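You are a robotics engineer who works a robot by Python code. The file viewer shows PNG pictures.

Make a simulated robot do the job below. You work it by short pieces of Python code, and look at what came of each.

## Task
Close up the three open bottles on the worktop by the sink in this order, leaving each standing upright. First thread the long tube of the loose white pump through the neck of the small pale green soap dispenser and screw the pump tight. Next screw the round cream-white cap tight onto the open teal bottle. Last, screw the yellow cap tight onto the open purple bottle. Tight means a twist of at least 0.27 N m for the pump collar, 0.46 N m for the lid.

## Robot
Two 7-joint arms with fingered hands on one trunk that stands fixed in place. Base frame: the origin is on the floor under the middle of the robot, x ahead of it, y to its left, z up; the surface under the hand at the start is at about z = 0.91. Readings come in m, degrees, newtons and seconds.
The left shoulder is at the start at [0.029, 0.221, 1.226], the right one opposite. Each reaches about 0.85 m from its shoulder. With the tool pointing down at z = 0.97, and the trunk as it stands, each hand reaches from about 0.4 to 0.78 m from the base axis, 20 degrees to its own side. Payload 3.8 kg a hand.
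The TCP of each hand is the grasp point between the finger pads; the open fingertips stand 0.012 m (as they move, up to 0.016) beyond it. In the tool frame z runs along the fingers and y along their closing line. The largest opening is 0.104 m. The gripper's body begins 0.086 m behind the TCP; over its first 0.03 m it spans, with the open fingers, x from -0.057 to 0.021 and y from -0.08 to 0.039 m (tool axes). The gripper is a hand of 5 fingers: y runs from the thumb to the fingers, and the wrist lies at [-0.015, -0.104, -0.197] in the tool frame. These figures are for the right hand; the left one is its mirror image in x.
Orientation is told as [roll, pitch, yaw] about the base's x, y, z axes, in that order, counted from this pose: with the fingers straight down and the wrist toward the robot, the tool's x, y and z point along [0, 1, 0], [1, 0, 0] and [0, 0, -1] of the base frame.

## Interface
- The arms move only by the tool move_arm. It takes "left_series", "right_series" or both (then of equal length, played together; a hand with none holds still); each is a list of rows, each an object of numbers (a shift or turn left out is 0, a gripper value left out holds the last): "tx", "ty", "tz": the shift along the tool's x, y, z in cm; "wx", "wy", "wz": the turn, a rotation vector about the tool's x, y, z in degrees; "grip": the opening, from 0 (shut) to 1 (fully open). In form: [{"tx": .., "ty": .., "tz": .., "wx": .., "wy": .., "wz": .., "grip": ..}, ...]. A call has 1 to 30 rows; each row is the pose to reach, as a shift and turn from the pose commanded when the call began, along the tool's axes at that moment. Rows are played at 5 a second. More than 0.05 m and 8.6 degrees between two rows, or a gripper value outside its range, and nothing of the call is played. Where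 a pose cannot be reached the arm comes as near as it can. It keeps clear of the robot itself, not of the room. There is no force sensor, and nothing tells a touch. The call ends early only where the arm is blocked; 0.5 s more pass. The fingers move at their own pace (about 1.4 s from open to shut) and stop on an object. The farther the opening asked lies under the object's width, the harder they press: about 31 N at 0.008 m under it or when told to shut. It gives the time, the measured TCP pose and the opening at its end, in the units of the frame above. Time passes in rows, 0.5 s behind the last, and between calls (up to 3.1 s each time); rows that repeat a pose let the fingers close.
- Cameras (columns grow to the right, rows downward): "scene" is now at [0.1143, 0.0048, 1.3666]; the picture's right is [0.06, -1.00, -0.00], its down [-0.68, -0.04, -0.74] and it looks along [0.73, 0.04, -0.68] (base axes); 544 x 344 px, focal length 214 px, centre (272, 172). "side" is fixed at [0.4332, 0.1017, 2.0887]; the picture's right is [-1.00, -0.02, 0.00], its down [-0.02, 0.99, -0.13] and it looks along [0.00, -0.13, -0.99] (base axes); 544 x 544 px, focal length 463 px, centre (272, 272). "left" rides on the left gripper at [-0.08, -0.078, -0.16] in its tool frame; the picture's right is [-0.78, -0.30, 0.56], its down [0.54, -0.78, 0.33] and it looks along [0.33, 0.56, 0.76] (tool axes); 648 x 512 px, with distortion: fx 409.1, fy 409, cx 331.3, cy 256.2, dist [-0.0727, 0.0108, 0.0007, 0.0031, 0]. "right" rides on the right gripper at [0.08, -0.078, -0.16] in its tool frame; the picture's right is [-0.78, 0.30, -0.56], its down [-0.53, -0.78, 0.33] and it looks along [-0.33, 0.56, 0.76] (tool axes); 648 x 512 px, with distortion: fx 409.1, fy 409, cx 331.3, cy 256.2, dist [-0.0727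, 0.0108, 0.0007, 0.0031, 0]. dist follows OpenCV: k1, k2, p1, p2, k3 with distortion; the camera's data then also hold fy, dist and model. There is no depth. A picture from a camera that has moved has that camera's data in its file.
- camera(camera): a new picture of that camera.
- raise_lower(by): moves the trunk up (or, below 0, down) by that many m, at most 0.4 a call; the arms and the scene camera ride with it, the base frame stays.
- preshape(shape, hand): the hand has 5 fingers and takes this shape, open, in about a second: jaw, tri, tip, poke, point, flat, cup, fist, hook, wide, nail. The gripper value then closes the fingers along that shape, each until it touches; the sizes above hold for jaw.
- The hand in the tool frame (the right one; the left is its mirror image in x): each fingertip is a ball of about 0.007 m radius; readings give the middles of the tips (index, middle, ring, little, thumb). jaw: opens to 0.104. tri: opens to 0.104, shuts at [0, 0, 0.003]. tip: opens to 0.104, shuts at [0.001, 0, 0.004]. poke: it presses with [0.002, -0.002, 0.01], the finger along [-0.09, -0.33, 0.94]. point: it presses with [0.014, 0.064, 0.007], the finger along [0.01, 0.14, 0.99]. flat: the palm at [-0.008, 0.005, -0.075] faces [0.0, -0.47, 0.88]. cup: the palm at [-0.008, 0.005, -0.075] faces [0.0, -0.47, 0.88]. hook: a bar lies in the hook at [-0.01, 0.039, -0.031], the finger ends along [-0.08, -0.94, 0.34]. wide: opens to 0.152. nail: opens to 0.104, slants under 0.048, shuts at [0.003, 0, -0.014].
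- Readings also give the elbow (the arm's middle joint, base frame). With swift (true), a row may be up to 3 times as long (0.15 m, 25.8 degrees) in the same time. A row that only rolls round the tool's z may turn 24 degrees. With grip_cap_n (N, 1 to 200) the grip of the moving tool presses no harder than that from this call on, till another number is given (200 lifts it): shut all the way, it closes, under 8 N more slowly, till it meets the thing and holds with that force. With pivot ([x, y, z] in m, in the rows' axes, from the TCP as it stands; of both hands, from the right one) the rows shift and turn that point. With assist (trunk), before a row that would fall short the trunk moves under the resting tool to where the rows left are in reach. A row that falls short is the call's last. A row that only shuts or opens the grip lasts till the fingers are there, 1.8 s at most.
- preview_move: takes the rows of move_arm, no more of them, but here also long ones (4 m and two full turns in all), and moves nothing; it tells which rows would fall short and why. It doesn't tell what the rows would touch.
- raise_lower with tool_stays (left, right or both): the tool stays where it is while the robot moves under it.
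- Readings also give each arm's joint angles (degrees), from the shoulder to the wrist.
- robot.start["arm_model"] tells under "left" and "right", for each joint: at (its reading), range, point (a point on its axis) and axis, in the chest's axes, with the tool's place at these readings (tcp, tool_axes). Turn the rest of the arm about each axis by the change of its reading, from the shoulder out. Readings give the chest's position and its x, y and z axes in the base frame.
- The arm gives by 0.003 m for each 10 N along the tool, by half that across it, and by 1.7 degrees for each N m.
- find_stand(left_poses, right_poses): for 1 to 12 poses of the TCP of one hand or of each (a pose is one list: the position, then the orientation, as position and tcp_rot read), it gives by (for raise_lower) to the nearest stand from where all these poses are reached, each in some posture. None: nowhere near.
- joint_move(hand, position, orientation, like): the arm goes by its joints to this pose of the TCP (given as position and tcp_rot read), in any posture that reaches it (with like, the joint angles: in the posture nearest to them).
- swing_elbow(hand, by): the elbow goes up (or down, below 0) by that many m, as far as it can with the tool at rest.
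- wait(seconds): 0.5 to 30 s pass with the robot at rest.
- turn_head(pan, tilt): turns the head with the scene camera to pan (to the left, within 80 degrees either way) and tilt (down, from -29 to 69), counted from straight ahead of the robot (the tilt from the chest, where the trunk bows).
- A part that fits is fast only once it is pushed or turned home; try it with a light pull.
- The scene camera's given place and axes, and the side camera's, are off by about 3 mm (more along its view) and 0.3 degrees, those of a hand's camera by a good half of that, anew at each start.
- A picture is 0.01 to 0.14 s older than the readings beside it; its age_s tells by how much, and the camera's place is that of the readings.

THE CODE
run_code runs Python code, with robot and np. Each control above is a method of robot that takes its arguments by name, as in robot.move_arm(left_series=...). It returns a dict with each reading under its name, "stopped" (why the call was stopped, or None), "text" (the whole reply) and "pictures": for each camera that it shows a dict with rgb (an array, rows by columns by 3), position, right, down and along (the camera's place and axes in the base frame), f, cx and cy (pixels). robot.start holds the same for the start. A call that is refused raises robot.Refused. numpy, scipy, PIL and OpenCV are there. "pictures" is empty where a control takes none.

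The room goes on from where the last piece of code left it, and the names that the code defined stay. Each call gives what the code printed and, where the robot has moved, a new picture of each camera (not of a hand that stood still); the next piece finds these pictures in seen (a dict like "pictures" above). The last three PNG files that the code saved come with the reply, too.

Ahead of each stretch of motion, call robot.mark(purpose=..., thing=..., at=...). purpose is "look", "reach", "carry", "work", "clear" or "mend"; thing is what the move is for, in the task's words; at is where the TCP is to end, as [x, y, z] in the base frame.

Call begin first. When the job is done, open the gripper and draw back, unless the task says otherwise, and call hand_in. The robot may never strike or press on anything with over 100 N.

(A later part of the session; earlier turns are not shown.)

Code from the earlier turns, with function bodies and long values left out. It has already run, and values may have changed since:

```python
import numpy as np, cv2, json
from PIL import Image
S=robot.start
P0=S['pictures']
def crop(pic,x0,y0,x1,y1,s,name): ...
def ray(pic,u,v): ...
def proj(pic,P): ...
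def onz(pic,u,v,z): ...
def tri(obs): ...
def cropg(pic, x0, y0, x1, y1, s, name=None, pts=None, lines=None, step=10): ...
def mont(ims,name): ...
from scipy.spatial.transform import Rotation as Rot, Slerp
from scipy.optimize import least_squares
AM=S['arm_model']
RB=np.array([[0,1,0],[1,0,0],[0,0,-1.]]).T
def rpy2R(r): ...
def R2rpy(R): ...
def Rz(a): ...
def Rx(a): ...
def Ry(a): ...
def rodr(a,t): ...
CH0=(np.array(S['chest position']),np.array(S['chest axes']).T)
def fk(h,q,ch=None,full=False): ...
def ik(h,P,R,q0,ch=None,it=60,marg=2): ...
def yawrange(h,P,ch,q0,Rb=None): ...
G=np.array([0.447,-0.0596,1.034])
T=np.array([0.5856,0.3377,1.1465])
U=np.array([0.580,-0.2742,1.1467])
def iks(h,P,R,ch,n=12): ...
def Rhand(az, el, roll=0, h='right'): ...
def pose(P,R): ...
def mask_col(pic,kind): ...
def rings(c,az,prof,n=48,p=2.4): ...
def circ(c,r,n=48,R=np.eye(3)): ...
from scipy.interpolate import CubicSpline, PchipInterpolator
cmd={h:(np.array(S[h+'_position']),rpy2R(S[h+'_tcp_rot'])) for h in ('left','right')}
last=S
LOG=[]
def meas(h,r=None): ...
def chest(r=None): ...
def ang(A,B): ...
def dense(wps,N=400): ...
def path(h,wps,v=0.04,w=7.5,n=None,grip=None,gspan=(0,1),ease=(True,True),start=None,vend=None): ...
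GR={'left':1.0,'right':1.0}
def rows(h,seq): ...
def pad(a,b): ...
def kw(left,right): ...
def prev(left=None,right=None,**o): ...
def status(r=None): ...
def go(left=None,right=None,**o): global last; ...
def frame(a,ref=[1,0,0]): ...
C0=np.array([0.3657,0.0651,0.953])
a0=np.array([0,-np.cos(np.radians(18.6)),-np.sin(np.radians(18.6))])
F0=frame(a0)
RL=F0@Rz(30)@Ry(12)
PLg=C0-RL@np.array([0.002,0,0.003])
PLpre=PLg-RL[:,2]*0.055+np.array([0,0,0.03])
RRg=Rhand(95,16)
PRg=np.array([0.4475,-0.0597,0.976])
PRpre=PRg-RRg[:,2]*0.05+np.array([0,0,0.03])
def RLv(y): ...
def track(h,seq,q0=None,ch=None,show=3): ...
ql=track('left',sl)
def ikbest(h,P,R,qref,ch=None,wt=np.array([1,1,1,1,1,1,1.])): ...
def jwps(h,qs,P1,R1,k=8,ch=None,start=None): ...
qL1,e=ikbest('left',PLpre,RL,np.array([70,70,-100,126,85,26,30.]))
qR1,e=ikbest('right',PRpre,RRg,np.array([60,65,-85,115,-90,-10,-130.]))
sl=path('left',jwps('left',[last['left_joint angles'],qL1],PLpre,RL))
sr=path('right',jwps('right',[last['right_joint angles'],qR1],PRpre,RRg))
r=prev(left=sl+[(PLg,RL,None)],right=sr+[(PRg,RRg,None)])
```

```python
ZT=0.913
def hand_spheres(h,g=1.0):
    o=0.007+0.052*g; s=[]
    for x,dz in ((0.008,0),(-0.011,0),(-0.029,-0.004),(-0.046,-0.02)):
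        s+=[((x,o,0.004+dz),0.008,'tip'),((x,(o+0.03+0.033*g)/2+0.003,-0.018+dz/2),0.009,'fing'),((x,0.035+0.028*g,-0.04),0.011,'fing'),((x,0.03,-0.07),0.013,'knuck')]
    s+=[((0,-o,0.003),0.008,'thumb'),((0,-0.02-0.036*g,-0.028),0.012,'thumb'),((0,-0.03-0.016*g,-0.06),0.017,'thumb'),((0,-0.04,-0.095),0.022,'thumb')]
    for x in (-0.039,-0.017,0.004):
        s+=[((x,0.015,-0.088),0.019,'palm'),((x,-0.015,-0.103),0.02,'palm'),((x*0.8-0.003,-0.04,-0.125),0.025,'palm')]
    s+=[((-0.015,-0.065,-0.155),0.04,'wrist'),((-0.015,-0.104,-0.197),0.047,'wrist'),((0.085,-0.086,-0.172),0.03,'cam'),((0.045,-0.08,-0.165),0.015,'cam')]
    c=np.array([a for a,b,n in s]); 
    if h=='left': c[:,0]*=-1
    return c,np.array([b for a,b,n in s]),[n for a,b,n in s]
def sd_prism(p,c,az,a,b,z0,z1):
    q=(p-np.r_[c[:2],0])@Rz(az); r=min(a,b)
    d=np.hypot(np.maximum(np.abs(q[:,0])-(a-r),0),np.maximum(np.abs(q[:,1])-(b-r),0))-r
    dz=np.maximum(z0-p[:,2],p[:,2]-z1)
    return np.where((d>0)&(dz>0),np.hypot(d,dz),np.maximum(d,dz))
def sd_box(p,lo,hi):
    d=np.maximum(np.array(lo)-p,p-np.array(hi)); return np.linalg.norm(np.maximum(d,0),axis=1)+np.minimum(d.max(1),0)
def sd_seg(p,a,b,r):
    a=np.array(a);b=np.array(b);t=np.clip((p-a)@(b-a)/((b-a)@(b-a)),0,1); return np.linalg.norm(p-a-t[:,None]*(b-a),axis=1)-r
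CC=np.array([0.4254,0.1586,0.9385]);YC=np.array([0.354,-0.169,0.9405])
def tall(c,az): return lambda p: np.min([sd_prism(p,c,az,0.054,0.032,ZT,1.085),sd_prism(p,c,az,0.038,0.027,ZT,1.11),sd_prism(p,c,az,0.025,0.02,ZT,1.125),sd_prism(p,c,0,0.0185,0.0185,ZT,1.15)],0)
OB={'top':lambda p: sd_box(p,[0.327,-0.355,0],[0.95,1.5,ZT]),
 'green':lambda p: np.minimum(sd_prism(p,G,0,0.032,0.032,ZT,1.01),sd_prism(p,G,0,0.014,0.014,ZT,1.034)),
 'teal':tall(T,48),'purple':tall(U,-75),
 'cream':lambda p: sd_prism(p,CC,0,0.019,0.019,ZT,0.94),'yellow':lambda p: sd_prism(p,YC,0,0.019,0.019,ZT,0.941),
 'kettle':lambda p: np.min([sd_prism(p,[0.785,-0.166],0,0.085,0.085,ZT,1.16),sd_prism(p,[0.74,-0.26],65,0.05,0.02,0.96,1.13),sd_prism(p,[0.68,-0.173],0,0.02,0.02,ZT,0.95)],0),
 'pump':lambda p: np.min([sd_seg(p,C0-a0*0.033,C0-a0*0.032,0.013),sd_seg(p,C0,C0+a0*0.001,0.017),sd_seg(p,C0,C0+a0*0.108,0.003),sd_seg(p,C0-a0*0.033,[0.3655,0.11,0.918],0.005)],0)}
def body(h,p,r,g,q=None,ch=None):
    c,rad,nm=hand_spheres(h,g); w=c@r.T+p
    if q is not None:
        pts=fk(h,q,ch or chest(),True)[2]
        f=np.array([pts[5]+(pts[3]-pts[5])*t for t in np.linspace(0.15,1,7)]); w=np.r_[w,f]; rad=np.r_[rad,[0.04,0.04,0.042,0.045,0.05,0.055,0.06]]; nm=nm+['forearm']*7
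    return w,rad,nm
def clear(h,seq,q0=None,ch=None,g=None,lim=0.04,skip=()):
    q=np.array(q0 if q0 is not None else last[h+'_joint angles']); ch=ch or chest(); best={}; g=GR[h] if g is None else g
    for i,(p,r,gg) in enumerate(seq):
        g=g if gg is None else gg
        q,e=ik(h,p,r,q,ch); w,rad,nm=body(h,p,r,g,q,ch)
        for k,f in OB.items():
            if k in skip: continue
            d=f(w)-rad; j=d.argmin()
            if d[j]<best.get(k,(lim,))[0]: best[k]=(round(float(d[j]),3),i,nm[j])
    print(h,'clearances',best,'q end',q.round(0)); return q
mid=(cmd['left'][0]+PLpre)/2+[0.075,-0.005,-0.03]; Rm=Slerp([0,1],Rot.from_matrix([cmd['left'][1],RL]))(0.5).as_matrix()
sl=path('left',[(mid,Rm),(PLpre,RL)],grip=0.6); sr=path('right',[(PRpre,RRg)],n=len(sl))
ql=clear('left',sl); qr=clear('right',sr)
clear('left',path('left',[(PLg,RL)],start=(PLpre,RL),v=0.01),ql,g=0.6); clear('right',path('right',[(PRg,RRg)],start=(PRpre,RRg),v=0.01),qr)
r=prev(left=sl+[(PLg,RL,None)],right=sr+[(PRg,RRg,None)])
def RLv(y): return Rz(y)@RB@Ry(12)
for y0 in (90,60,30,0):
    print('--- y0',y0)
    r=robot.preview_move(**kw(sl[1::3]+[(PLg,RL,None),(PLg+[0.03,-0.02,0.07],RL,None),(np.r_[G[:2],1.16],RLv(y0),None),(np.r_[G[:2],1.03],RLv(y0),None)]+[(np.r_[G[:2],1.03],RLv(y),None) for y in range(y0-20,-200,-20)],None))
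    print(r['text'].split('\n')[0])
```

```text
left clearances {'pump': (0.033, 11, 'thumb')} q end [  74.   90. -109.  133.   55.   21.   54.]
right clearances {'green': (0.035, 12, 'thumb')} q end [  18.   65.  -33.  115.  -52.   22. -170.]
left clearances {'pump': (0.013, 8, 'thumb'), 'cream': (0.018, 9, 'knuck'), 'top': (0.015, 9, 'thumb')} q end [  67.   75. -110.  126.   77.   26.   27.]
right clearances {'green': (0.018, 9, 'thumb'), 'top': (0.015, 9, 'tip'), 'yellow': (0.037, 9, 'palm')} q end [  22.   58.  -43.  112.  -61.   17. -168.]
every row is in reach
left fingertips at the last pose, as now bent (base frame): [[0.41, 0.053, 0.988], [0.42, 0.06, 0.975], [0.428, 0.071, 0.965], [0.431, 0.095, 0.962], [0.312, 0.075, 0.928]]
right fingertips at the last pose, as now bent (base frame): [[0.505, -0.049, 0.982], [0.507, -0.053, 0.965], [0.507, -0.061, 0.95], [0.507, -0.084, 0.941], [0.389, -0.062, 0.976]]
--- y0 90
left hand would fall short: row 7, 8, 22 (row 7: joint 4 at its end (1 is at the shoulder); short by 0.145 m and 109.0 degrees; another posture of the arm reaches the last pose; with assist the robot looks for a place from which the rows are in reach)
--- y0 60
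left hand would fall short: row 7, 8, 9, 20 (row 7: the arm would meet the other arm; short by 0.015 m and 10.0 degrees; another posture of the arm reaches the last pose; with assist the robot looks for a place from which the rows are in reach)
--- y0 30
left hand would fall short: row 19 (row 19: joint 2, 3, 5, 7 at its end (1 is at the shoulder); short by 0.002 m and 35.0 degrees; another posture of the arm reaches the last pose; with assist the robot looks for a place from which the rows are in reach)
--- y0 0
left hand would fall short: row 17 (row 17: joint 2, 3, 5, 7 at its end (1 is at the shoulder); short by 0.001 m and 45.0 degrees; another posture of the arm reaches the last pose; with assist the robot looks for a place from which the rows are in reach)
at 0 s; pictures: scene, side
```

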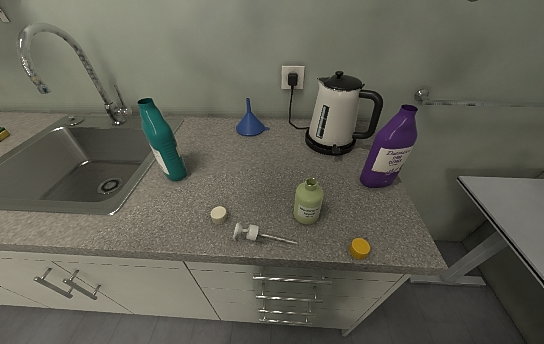

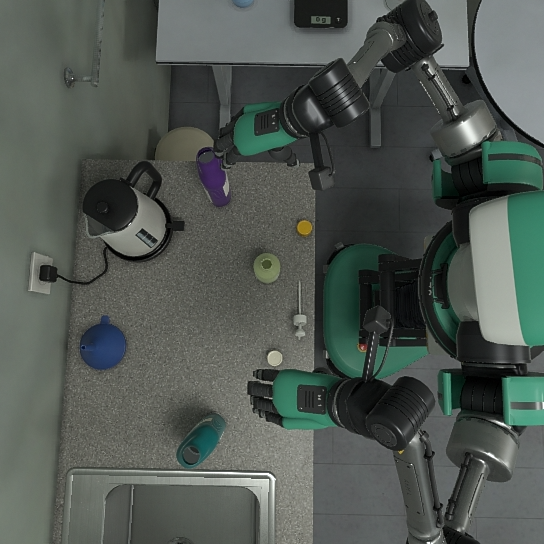

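```python
robot.mark(purpose='reach',thing='loose white pump (left hand) and pale green soap dispenser (right hand)',at=PLpre.tolist())
last=robot.preshape(shape='tri',hand='left'); print(last['left_fingertips'],last['left_opening'])
ft=np.array(last['left_fingertips'])
print((ft@RL.T+PLg).round(3))
assert (ft@RL.T+PLpre)[:,2].min()>0.96
r=go(left=sl,right=sr)
print(r['left_fingertips'],r['right_fingertips'])
```

```text
[[-0.0078, 0.0586, 0.0032], [0.0094, 0.0593, 0.0039], [0.0243, -0.0072, -0.05], [0.036, -0.0094, -0.0558], [-0.0002, -0.0585, 0.0028]] 0.1024
[[0.412 0.051 0.988]
 [0.421 0.058 0.975]
 [0.365 0.123 0.959]
 [0.368 0.134 0.952]
 [0.314 0.074 0.927]]
t 6.0 stopped None chest [-0.0107, -0.0017, 1.2298] [0.9979, -0.0001, -0.0652]
left [0.356  0.1142 1.0129] [-56.5, -28.3, -10.8] open 0.0629 err mm [-2.7 -0.4  0.4] deg [ 0.23 -0.06 -0.24] q [66.2, 90.4, -101.1, 133.7, 54.5, 21.1, 53.7] elbow [0.0505, 0.5125, 1.21]
right [ 0.453  -0.1057  1.0203] [74.2, -0.1, 5.1] open 0.1038 err mm [1.3 1.9 0.5] deg [ 0.21 -0.08  0.1 ] q [20.6, 66.5, -36.4, 114.5, -47.4, 21.0, -173.5] elbow [0.0892, -0.4825, 1.107]
left joints allow a turn about the tool's z of: [260.0, -10.0]
right joints allow a turn about the tool's z of: [10.0, 0.0]
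[[-0.0081, 0.0391, 0.004], [0.0095, 0.0379, 0.0041], [0.025, -0.0066, -0.0547], [0.0362, -0.0079, -0.0614], [0.0003, -0.0391, 0.0029]] [[0.006, 0.0577, 0.0032], [-0.0112, 0.0587, 0.0042], [-0.0282, 0.0592, -0.0001], [-0.0436, 0.0579, -0.019], [-0.0003, -0.0595, 0.0017]]
at 6 s; pictures: scene, right, left, side
```

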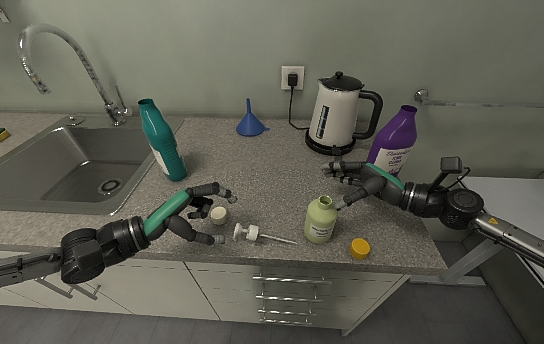

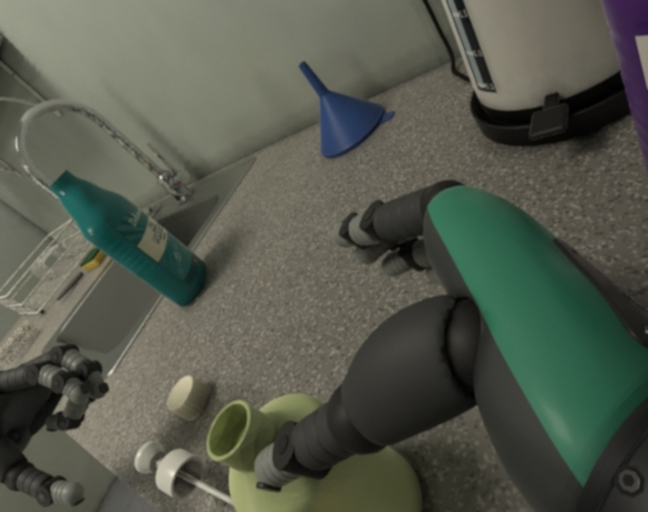

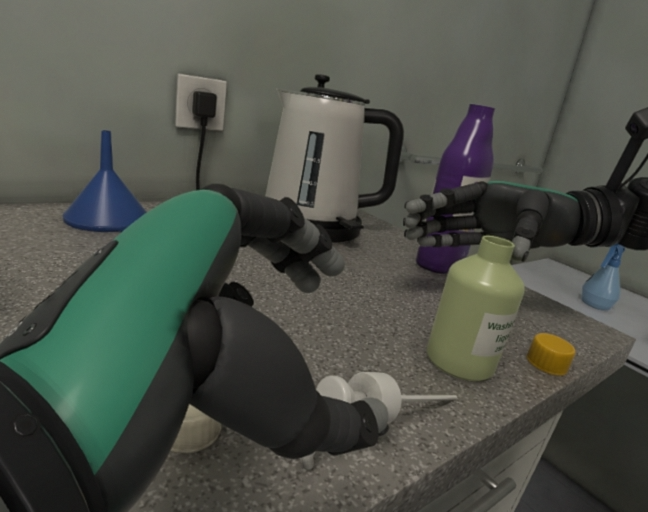

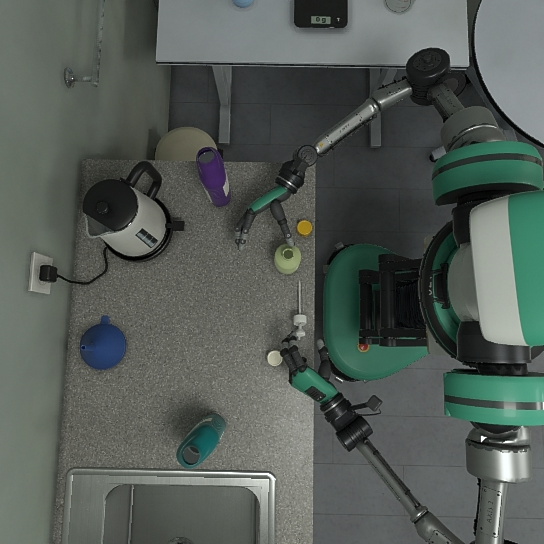

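```python
P1=dict(seen)
print(LOG[-1]['text'])
cropg(P1['scene'],160,150,400,270,6,'a.png')
mont([cropg(P1['side'],225,165,335,395,4),cropg(P1['right'],0,330,300,512,4)],'b.png')
cropg(P1['left'],290,170,600,480,4,'c.png')
```

```text
time: 6.0
left_position: [0.356, 0.1142, 1.0129]
left_tcp_rot: [-56.5, -28.3, -10.8]
left_opening: 0.0629
left_shape: tri
left_fingertips: [[-0.0081, 0.0391, 0.004], [0.0095, 0.0379, 0.0041], [0.025, -0.0066, -0.0547], [0.0362, -0.0079, -0.0614], [0.0003, -0.0391, 0.0029]]
left_joint angles: [66.2, 90.4, -101.1, 133.7, 54.5, 21.1, 53.7]
left_elbow: [0.0505, 0.5125, 1.21]
right_position: [0.453, -0.1057, 1.0203]
right_tcp_rot: [74.2, -0.1, 5.1]
right_opening: 0.1038
right_shape: jaw
right_fingertips: [[0.006, 0.0577, 0.0032], [-0.0112, 0.0587, 0.0042], [-0.0282, 0.0592, -0.0001], [-0.0436, 0.0579, -0.019], [-0.0003, -0.0595, 0.0017]]
right_joint angles: [20.6, 66.5, -36.4, 114.5, -47.4, 21.0, -173.5]
right_elbow: [0.0892, -0.4825, 1.107]
left joints allow a turn about the tool's z of: [260.0, -10.0]
right joints allow a turn about the tool's z of: [10.0, 0.0]
trunk travel left (down, up): [-0.3, 0.156]
chest position: [-0.0107, -0.0017, 1.2298]
chest axes: [[0.9979, -0.0001, -0.0652], [0.0001, 1.0, -0.0001], [0.0652, 0.0, 0.9979]]
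head pan, tilt: [3.2, 38.9]
at 6 s; pictures: a.png, b.png, c.png
```

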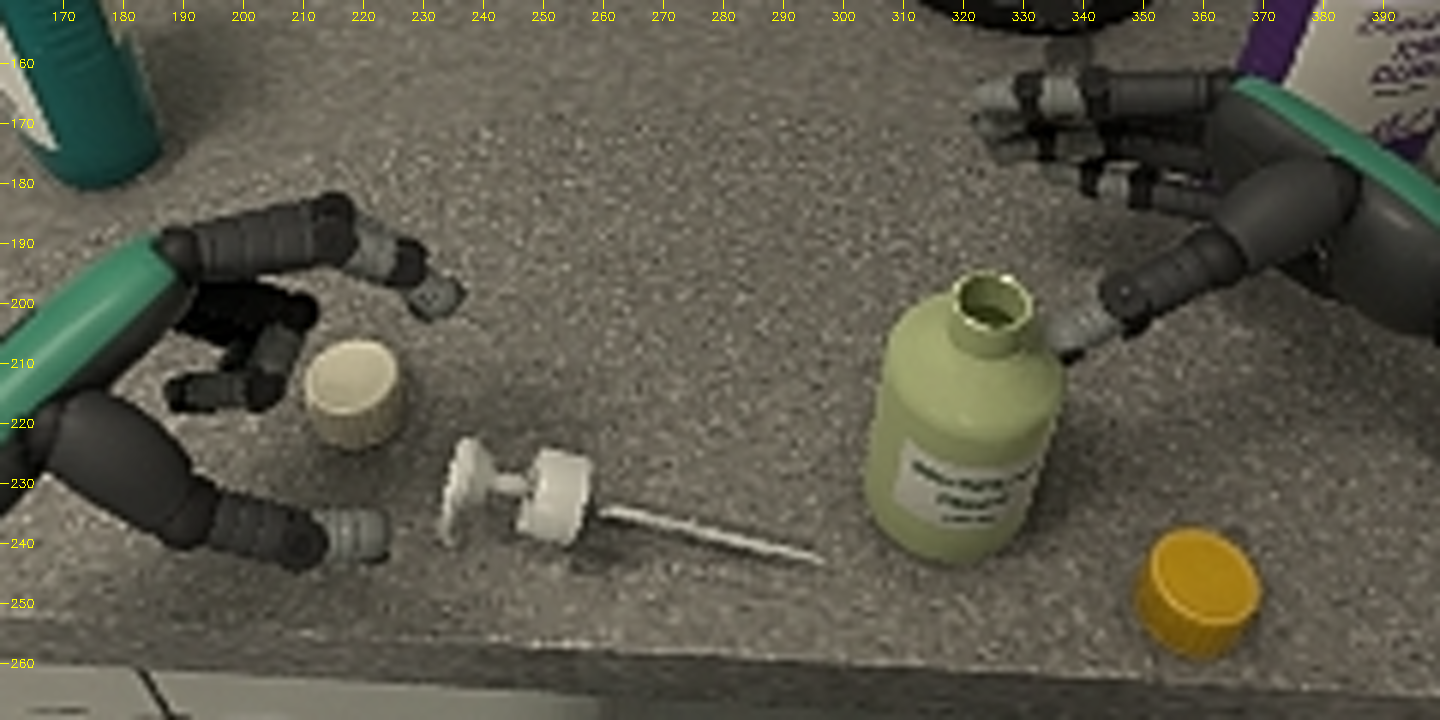

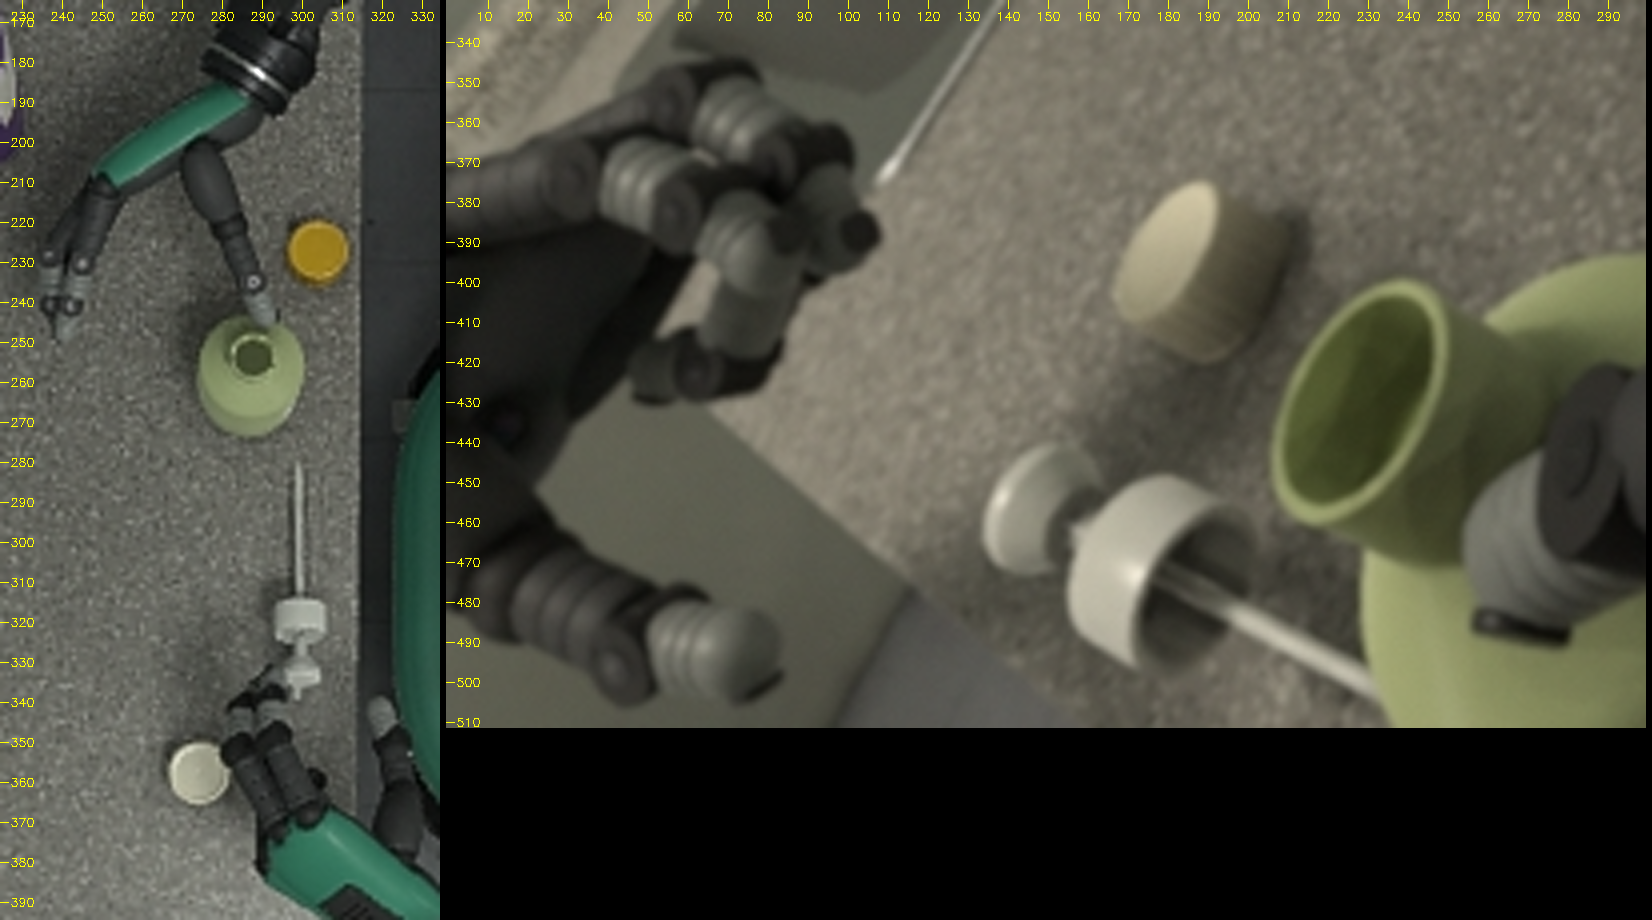

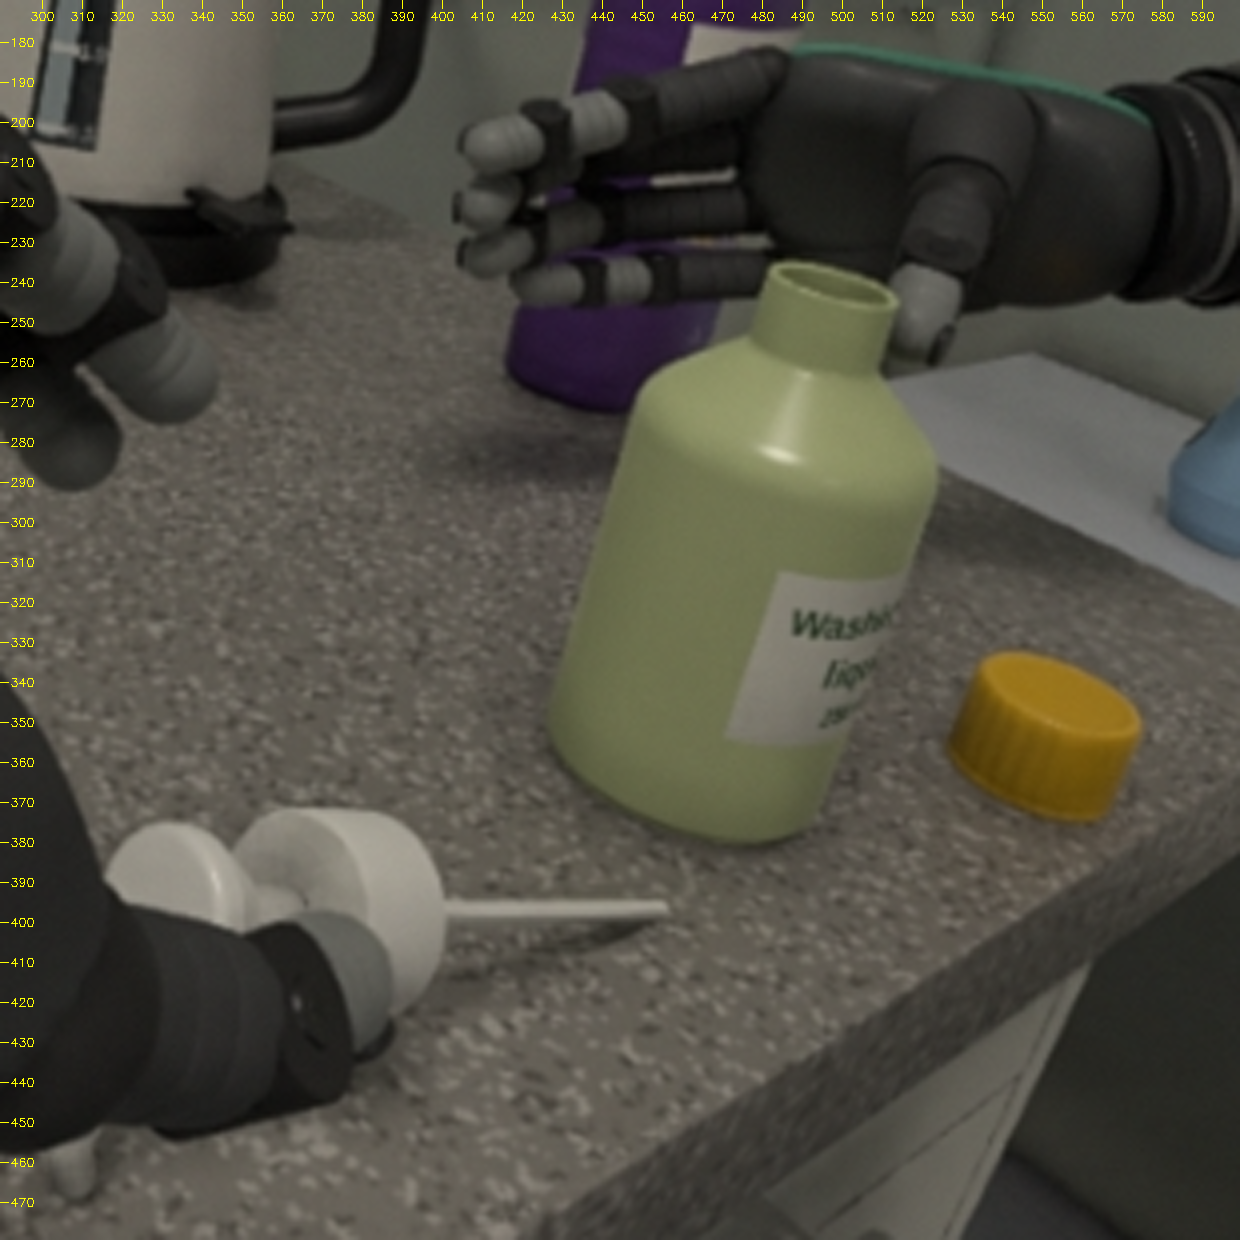

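```python
for r,PP in ((S,P0),(last,P1)):
    for h in ('left','right'):
        p,R=meas(h,r); pic=PP[h]
        print(h,R.T@(pic['position']-p),R.T@pic['along'],R.T@pic['right'])
        pf,rf=fk(h,r[h+'_joint angles'],chest(r)); print('   fk diff',(pf-p)*1000,Rot.from_matrix(rf@R.T).as_rotvec(degrees=True))
    print(PP['scene']['position'],PP['scene']['along'])
# difference images for what moved
d=np.abs(cv2.GaussianBlur(P1['side']['rgb'].astype(np.float32),(0,0),1)-cv2.GaussianBlur(P0['side']['rgb'].astype(np.float32),(0,0),1)).max(2)
Image.fromarray(np.clip(d*4,0,255).astype(np.uint8)).resize((1088,1088)).save('a.png')
mont([cropg(P1['right'],30,160,220,310,5),cropg(P1['right'],280,50,400,170,5)],'b.png')
mont([cropg(P1['left'],400,95,510,280,5),cropg(P1['left'],50,120,160,240,5),cropg(P1['left'],300,65,350,100,5)],'c.png')
```

```text
left [-0.0804 -0.0803 -0.1612] [0.3322 0.5562 0.7618] [-0.7762 -0.2977  0.5557]
   fk diff [-1.6432  0.0722  2.0623] [ 0.0144 -0.0029 -0.0379]
right [ 0.0786 -0.078  -0.1617] [-0.3314  0.5556  0.7625] [-0.7764  0.2985 -0.5551]
   fk diff [-0.6831 -0.2099  1.4912] [ 0.0885 -0.1282  0.1183]
[0.1143 0.0048 1.3666] [ 0.734   0.0438 -0.6777]
left [-0.0793 -0.0776 -0.1608] [0.3352 0.5553 0.7611] [-0.7755 -0.2964  0.5575]
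   fk diff [-0.1768 -1.2444 -0.1924] [0.0218 0.1248 0.088 ]
right [ 0.0809 -0.0784 -0.1611] [-0.3337  0.5558  0.7614] [-0.7768  0.2956 -0.5561]
   fk diff [-0.1953 -1.9301  0.8859] [ 0.1072  0.0009 -0.002 ]
[0.114  0.0048 1.3676] [ 0.7346  0.0437 -0.6771]
at 6 s; pictures: a.png, b.png, c.png
```

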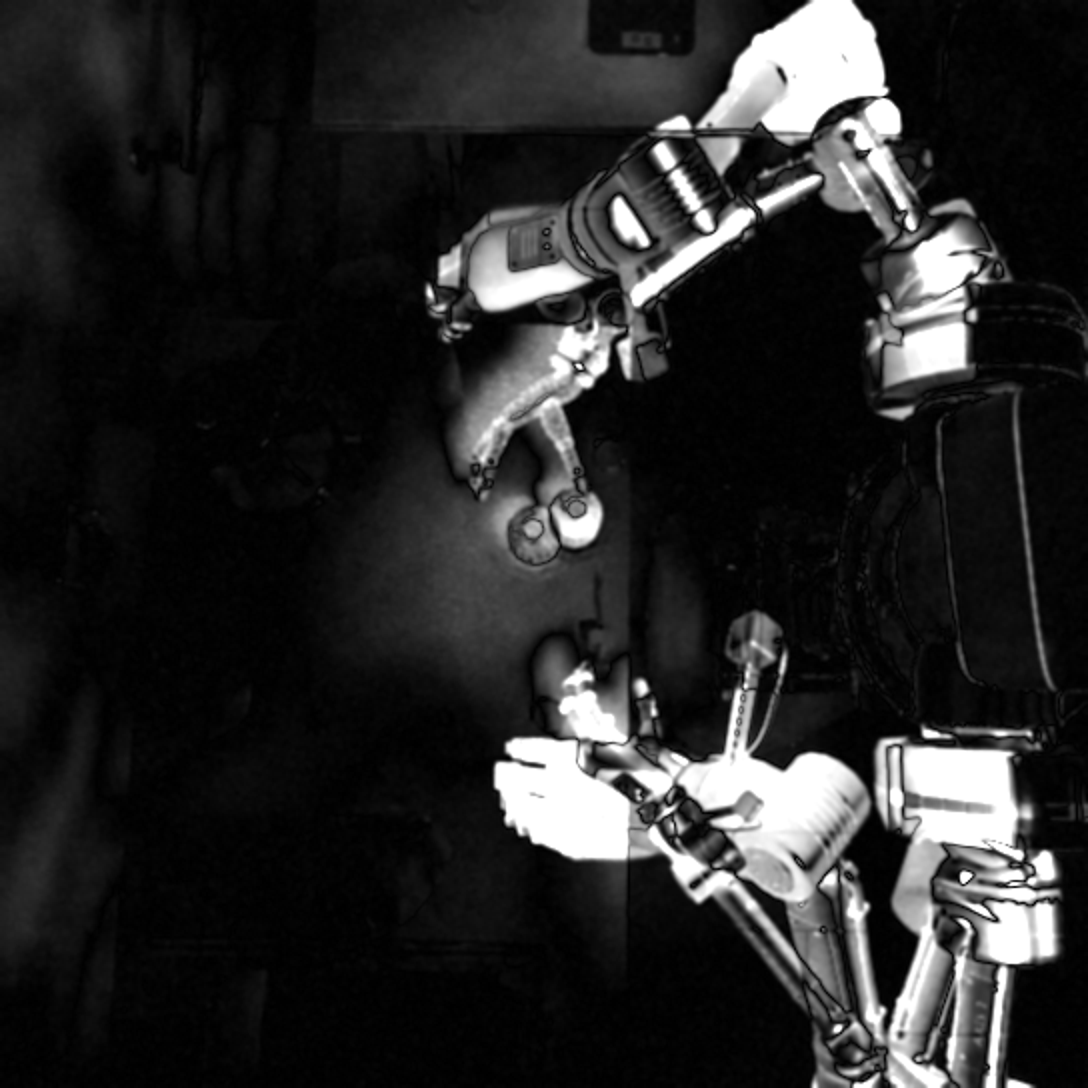

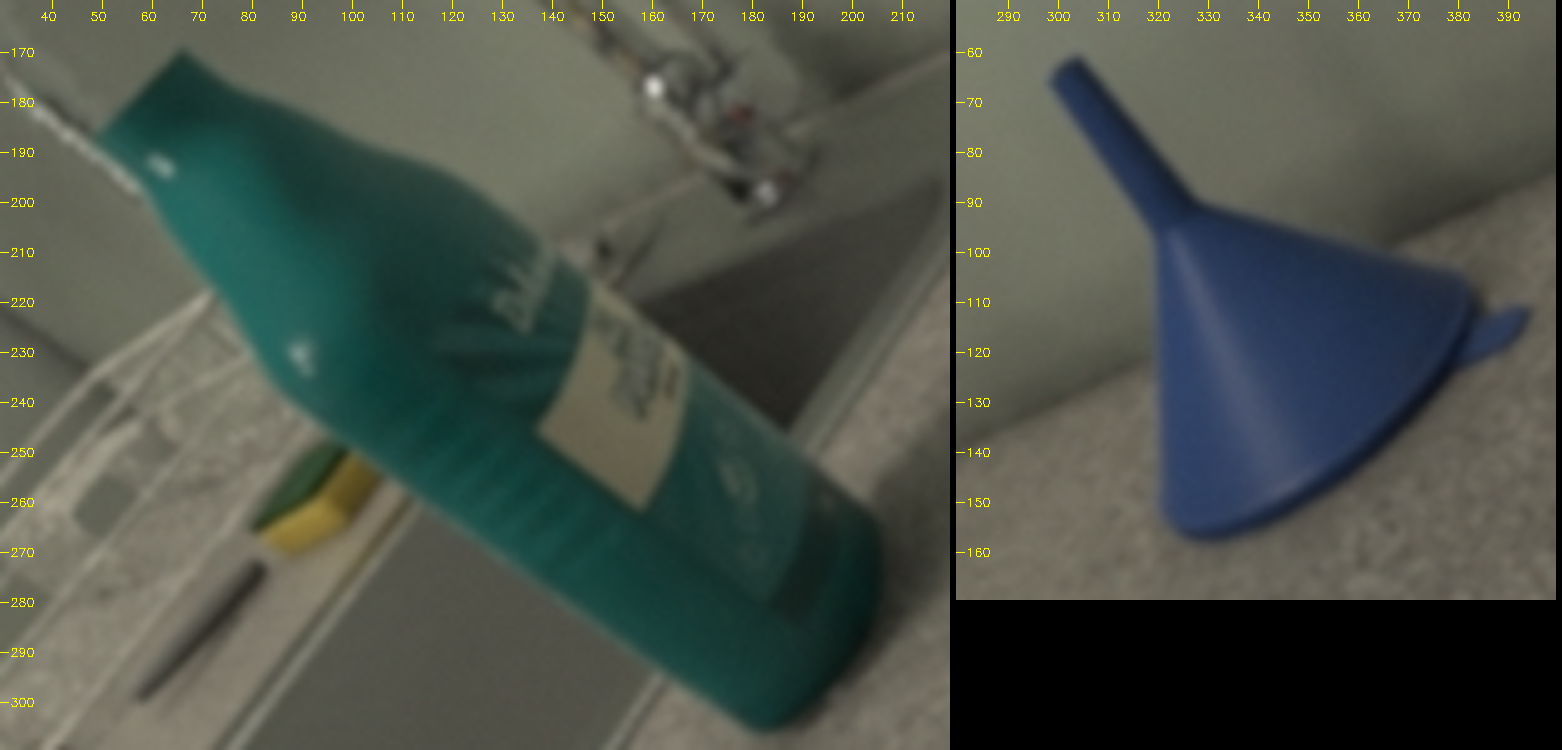

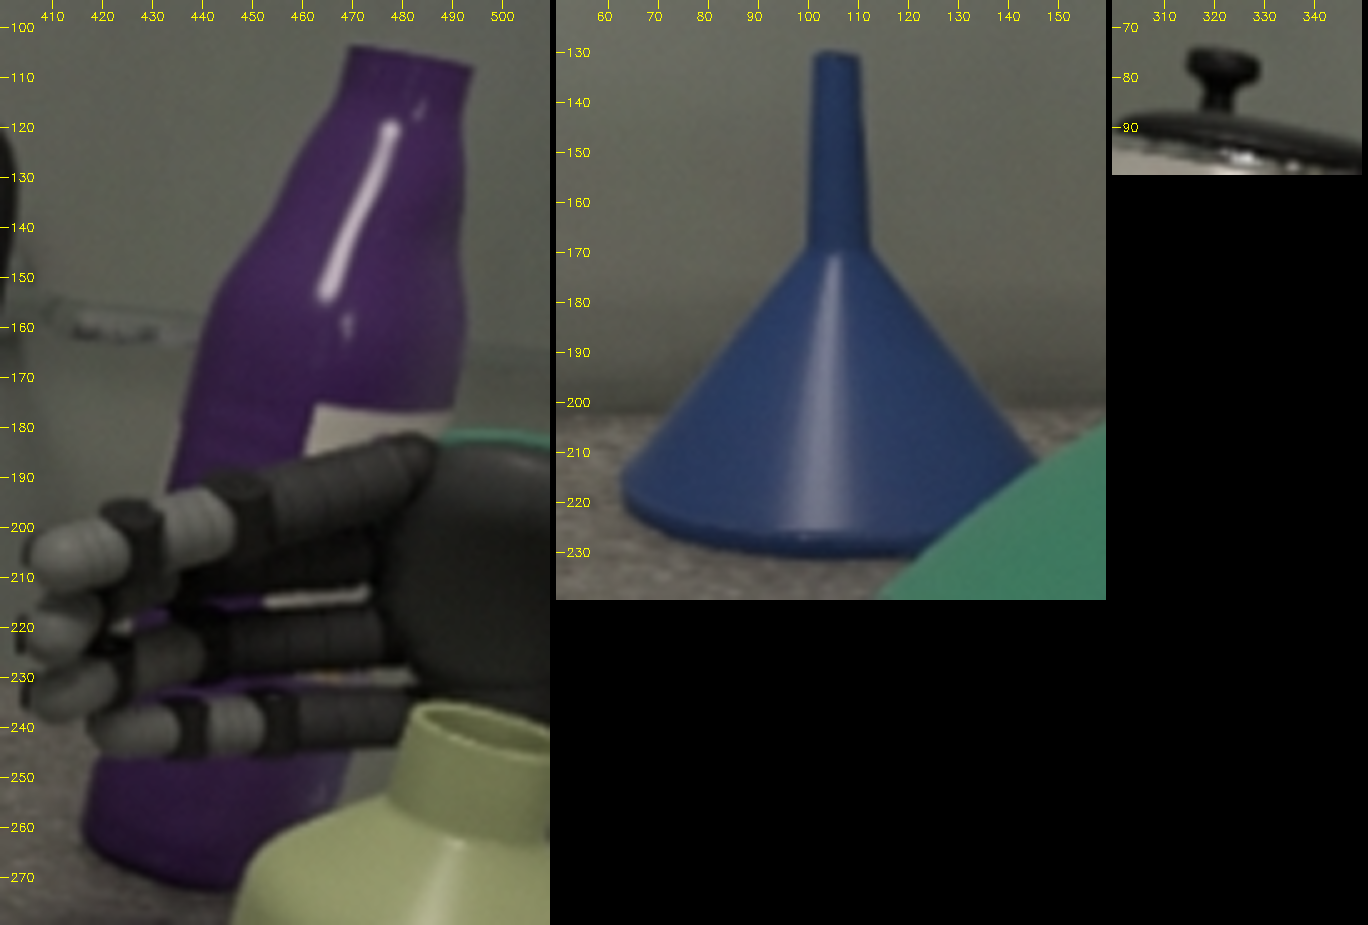

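```python
mont([cropg(P0['left'],365,115,395,145,10),cropg(P0['right'],97,5,127,35,10),cropg(P0['scene'],235,88,262,115,10),cropg(P0['side'],74,335,104,365,10)],'a.png')
mont([cropg(P1['scene'],310,190,340,215,14),cropg(P1['side'],275,241,300,266,14),cropg(P1['left'],475,228,520,265,12)],'b.png')
mont([cropg(P1['right'],125,365,260,512,7),cropg(P1['left'],520,325,582,380,10)],'c.png')
```

```text
at 6 s; pictures: a.png, b.png, c.png
```

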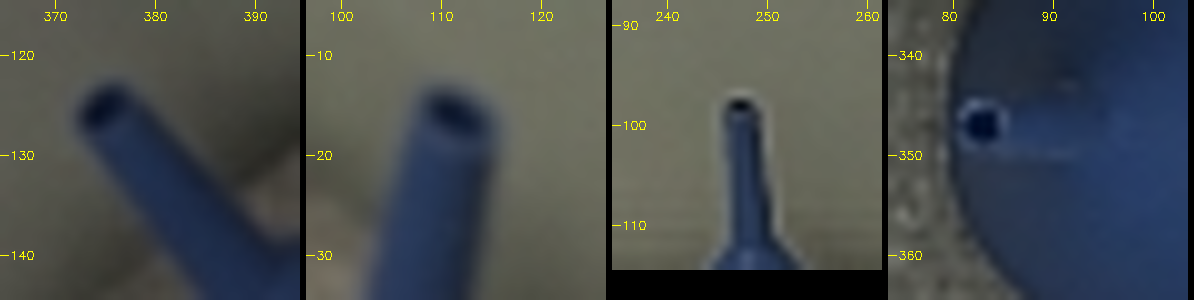

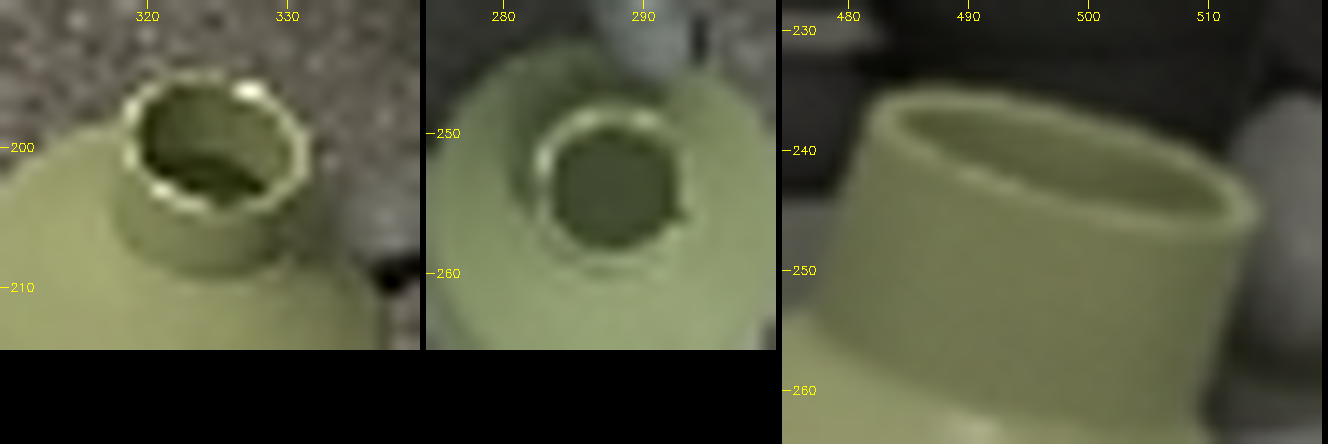

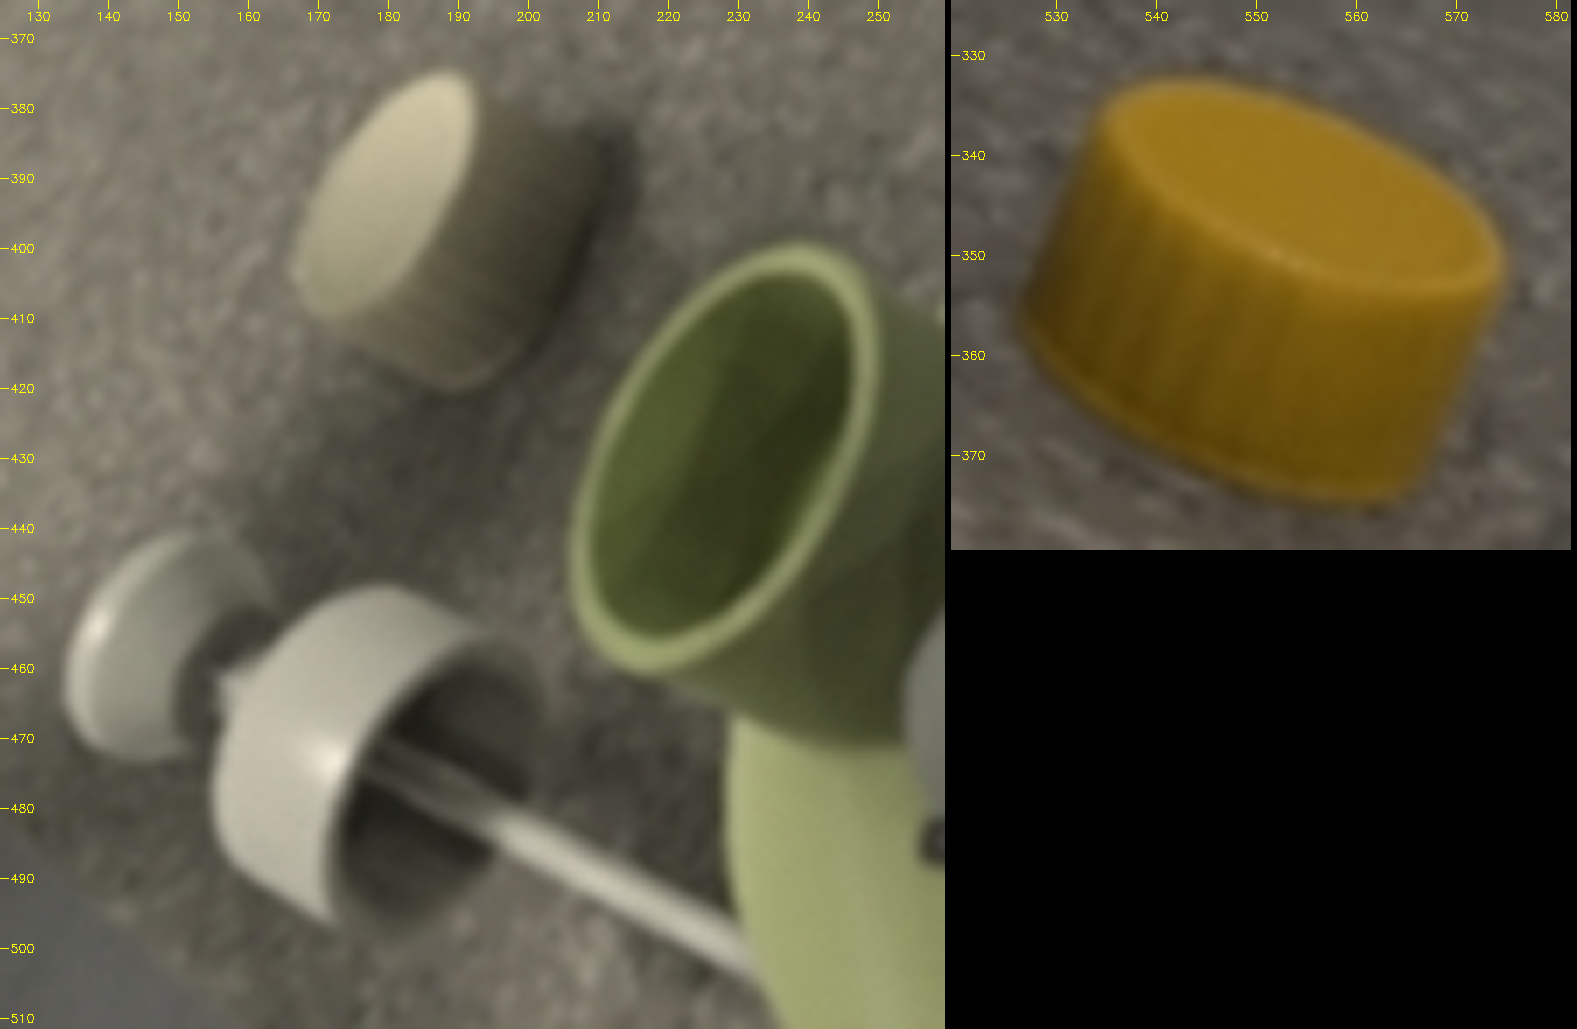

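```python
PICS={}
def addpics(i,PP):
    for k,v in PP.items(): PICS[(k,i)]=v
addpics(0,P0); addpics(1,P1)
OBS={
 'funnel':[('left',0,374.6,125.1),('right',0,111.3,15.8),('scene',0,247.3,98.2),('side',0,83,346.9),('left',1,105.5,130.3),('right',1,301,63.5)],
 'green0':[('scene',0,310.9,181.6),('side',0,266.3,263.7),('right',0,50.2,344.3)],
 'green1':[('scene',1,325,199.7),('side',1,287.8,253.9),('right',1,228.1,430),('left',1,497.9,240.9)],
 'teal':[('scene',0,144.5,100.7),('side',0,190.8,454.8),('left',0,284,299.3),('right',1,57.5,178)],
 'purple':[('scene',0,409,107.5),('side',0,205.3,154.8),('right',0,321.3,312.7),('left',1,481.7,106.2)],
 'cream':[('scene',0,218,211.9),('side',0,274.3,357.9),('left',0,512.8,371.5),('right',1,179.6,392.6)],
 'yellow':[('scene',0,360.5,245.5),('side',0,304.2,226.9),('right',0,91.5,474.3),('left',1,554.5,343.2)],
 'tip':[('scene',0,297,242.6),('side',0,299,280),('left',1,456,396.7)],
 'collar':[('scene',0,252.2,231.8),('side',0,299.6,319.5),('left',0,608.7,380.3),('right',1,178.8,472.8)],
}
CAMS=['scene','side','left','right']
def corr(pic,x):
    R=np.array([pic['right'],pic['down'],pic['along']],float).T
    u,s,vt=np.linalg.svd(R); R=u@vt
    p=dict(pic); p['position']=np.array(pic['position'])+R@x[:3]; R=R@Rot.from_rotvec(x[3:6]).as_matrix()
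    p['right'],p['down'],p['along']=R.T; return p
def bundle(sp=0.0005,sa=0.06):
    global OFF,PTS,POFF
    names=list(OBS); pk=sorted({(c,i) for o in OBS.values() for c,i,_,_ in o if c!='side'})
    x0=np.r_[np.zeros(24+6*len(pk)),np.concatenate([tri([(PICS[(c,i)],u,v) for c,i,u,v in OBS[n]])[0] for n in names])]
    def un(x):
        off={c:x[6*j:6*j+6] for j,c in enumerate(CAMS)}; po={k:x[24+6*j:30+6*j] for j,k in enumerate(pk)}
        return off,po,dict(zip(names,x[24+6*len(pk):].reshape(-1,3)))
    def f(x,vb=False):
        off,po,pts=un(x); r=[]; cc={}
        for n in names:
            for c,i,u,v in OBS[n]:
                if (c,i) not in cc: cc[(c,i)]=corr(PICS[(c,i)],off[c]+po.get((c,i),0))
                e=proj(cc[(c,i)],pts[n])[0]-[u,v]; r+=list(e/(0.35 if c in('scene','side') else 0.6))
                if vb and np.abs(e).max()>0.8: print(n,c,i,e.round(1))
        for c in CAMS:
            k=1 if c in('scene','side') else 0.6
            r+=list(off[c]/np.r_[0.002*k,0.002*k,0.004*k,[np.radians(0.25*k)]*3])
        for k in pk: r+=list(po[k]/np.r_[[sp]*3,[np.radians(sa)]*3])
        return np.array(r)
    s=least_squares(f,x0,x_scale=1e-3,loss='soft_l1',f_scale=2); OFF,POFF,PTS=un(s.x); f(s.x,True)
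    print('cost',round(s.cost,1))
    for c in CAMS: print(c,(OFF[c][:3]*1000).round(1),np.degrees(OFF[c][3:]).round(2))
    for n in names: print(n,PTS[n])
bundle()
def cp(c,i): return corr(PICS[(c,i)],OFF[c]+POFF.get((c,i),0))
```

```text
cost 10.3
scene [-0.7  1.1  1.5] [-0.15 -0.14  0.05]
side [ 0.3 -0.1 -1.8] [-0.09 -0.02 -0.11]
left [ 1.1 -1.  -0.7] [0.1  0.02 0.03]
right [-0.1 -0.5  3.1] [ 0.04  0.06 -0.11]
funnel [0.8571 0.1392 1.0357]
green0 [ 0.4495 -0.0595  1.0288]
green1 [ 0.3996 -0.0832  1.0296]
teal [0.5875 0.3394 1.1443]
purple [ 0.5826 -0.275   1.1428]
cream [0.426  0.1595 0.9347]
yellow [ 0.3559 -0.1699  0.9331]
tip [ 0.367  -0.0355  0.911 ]
collar [0.3663 0.0657 0.9502]
at 6 s; pictures: none, as the robot has not moved
```

```python
ZT=0.910
G0=PTS['green0'].copy(); G=PTS['green1'].copy(); T=PTS['teal'].copy(); U=PTS['purple'].copy(); CC=PTS['cream'].copy(); YC=PTS['yellow'].copy(); C0=PTS['collar'].copy()
a0=PTS['tip']+[0,0,0.001]-C0; print(np.linalg.norm(a0)); a0/=np.linalg.norm(a0); F0=frame(a0); print(a0,np.degrees(np.arcsin(-a0[2])))
OB['teal']=tall(T,48);OB['purple']=tall(U,-75)
def gl(G): return [circ(np.r_[G[:2],z],r) for z,r in ((ZT+0.002,0.031),(0.993,0.0315),(G[2]-0.0165,0.0135),(G[2],0.0135))]
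def pl(C,a): 
    F=frame(a); return [circ(C+a*s,0.0158,R=F) for s in (-0.0095,0.0095)]+[circ(C-a*0.0375,0.0125,R=F),np.array([C-a*0.04,C+a*0.108])]
LL=gl(G)+pl(C0,a0)+[circ(np.r_[c[:2],z],0.0188) for c in (CC,YC) for z in (ZT,0.934)]
cropg(cp('left',1),290,220,600,480,5,'a.png',lines=LL); cropg(cp('right',1),125,365,430,512,5,'b.png',lines=LL)
q0=last['right_joint angles']
for P in (np.r_[G[:2],0.973],np.r_[G0[:2],0.973]):
  for el in (5,16,27):
    for az in (60,75,90,105,120):
        seq=path('right',[(P,Rhand(az,el))],v=0.01,w=2); q=np.array(q0)
        for p,r,g in seq: q,e=ik('right',p,r,q,chest())
        print(P[0].round(2),el,az,q.round(0),round(e,4),fk('right',q,chest(),True)[2][3].round(2))
```

```text
0.10811745481190375
[ 0.0059 -0.9355 -0.3532] 20.683096918193066
0.4 5 60 [  -3.   60.  -45.  131.  -66.  -36. -170.] 0.0 [ 0.03 -0.47  1.06]
0.4 5 75 [ -19.   45.  -16.  126.  -72.    3. -170.] 0.0001 [-0.03 -0.42  1.02]
0.4 5 90 [ -15.   30.   -5.  118.  -77.   37. -170.] 0.0 [-0.02 -0.36  0.98]
0.4 5 105 [  -4.   14.    4.  107.  -84.   69. -170.] 0.0001 [ 0.02 -0.3   0.94]
0.4 5 120 [   9.   -2.   15.   96.  -96.   99. -170.] 0.0179 [ 0.08 -0.22  0.94]
0.4 16 60 [  70.   68. -117.  137.  -45.  -57. -170.] 0.0 [ 0.14 -0.48  1.16]
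0.4 16 75 [  31.   75.  -70.  132.  -53.  -24. -170.] 0.0002 [ 0.08 -0.5   1.14]
0.4 16 90 [   0.   64.  -29.  124.  -61.    9. -170.] 0.0 [ 0.05 -0.48  1.09]
0.4 16 105 [  -0.   44.  -13.  113.  -72.   45. -170.] 0.0001 [ 0.04 -0.42  1.01]
0.4 16 120 [   8.    8.    7.  102.  -95.   91. -170.] 0.0169 [ 0.08 -0.27  0.94]
0.4 27 60 [ 104.   56. -145.  141.  -26.  -65. -170.] 0.0042 [ 0.21 -0.46  1.23]
0.4 27 75 [ 107.   68. -145.  136.  -39.  -37. -170.] 0.0048 [ 0.16 -0.49  1.23]
0.4 27 90 [  18.   73.  -45.  129. -128.   10. -101.] 0.0 [ 0.07 -0.5   1.13]
0.4 27 105 [  21.   67.  -41.  118.  -64.   26. -169.] 0.0 [ 0.09 -0.48  1.11]
0.4 27 120 [  10.   27.   -6.  107.  -90.   77. -170.] 0.0024 [ 0.09 -0.35  0.97]
0.45 5 60 [  24.   57.  -66.  124.  -57.  -41. -170.] 0.0 [ 0.1  -0.45  1.06]
0.45 5 75 [   4.   51.  -36.  119.  -63.   -7. -170.] 0.0 [ 0.05 -0.44  1.03]
0.45 5 90 [   1.   37.  -19.  110.  -70.   27. -170.] 0.0001 [ 0.04 -0.39  0.99]
0.45 5 105 [   7.   15.   -3.   98.  -84.   64. -170.] 0.0001 [ 0.07 -0.3   0.95]
0.45 5 120 [  16.    1.    9.   85.  -95.   92. -170.] 0.0353 [ 0.12 -0.23  0.95]
0.45 16 60 [  74.   59. -115.  129.  -36.  -56. -170.] 0.0 [ 0.19 -0.46  1.16]
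0.45 16 75 [  57.   67.  -92.  124.  -46.  -27. -170.] 0.0001 [ 0.14 -0.48  1.14]
0.45 16 90 [  25.   61.  -51.  115.  -65.    6. -162.] 0.0001 [ 0.11 -0.47  1.08]
0.45 16 105 [  16.   44.  -28.  104.  -69.   40. -170.] 0.0001 [ 0.1  -0.42  1.02]
0.45 16 120 [  16.   10.    2.   91.  -96.   86. -170.] 0.0322 [ 0.12 -0.27  0.95]
0.45 27 60 [ 103.   50. -138.  133.  -18.  -61. -170.] 0.0 [ 0.23 -0.43  1.24]
0.45 27 75 [ 104.   58. -137.  128.  -30.  -37. -170.] 0.0001 [ 0.2  -0.46  1.24]
0.45 27 90 [  35.   64.  -57.  120. -123.   14. -104.] 0.0001 [ 0.12 -0.48  1.11]
0.45 27 105 [  34.   58.  -49.  109.  -70.   29. -163.] 0.0 [ 0.13 -0.46  1.09]
0.45 27 120 [  22.   28.  -15.   97.  -88.   71. -170.] 0.0049 [ 0.14 -0.35  0.99]
at 6 s; pictures: a.png, b.png
```

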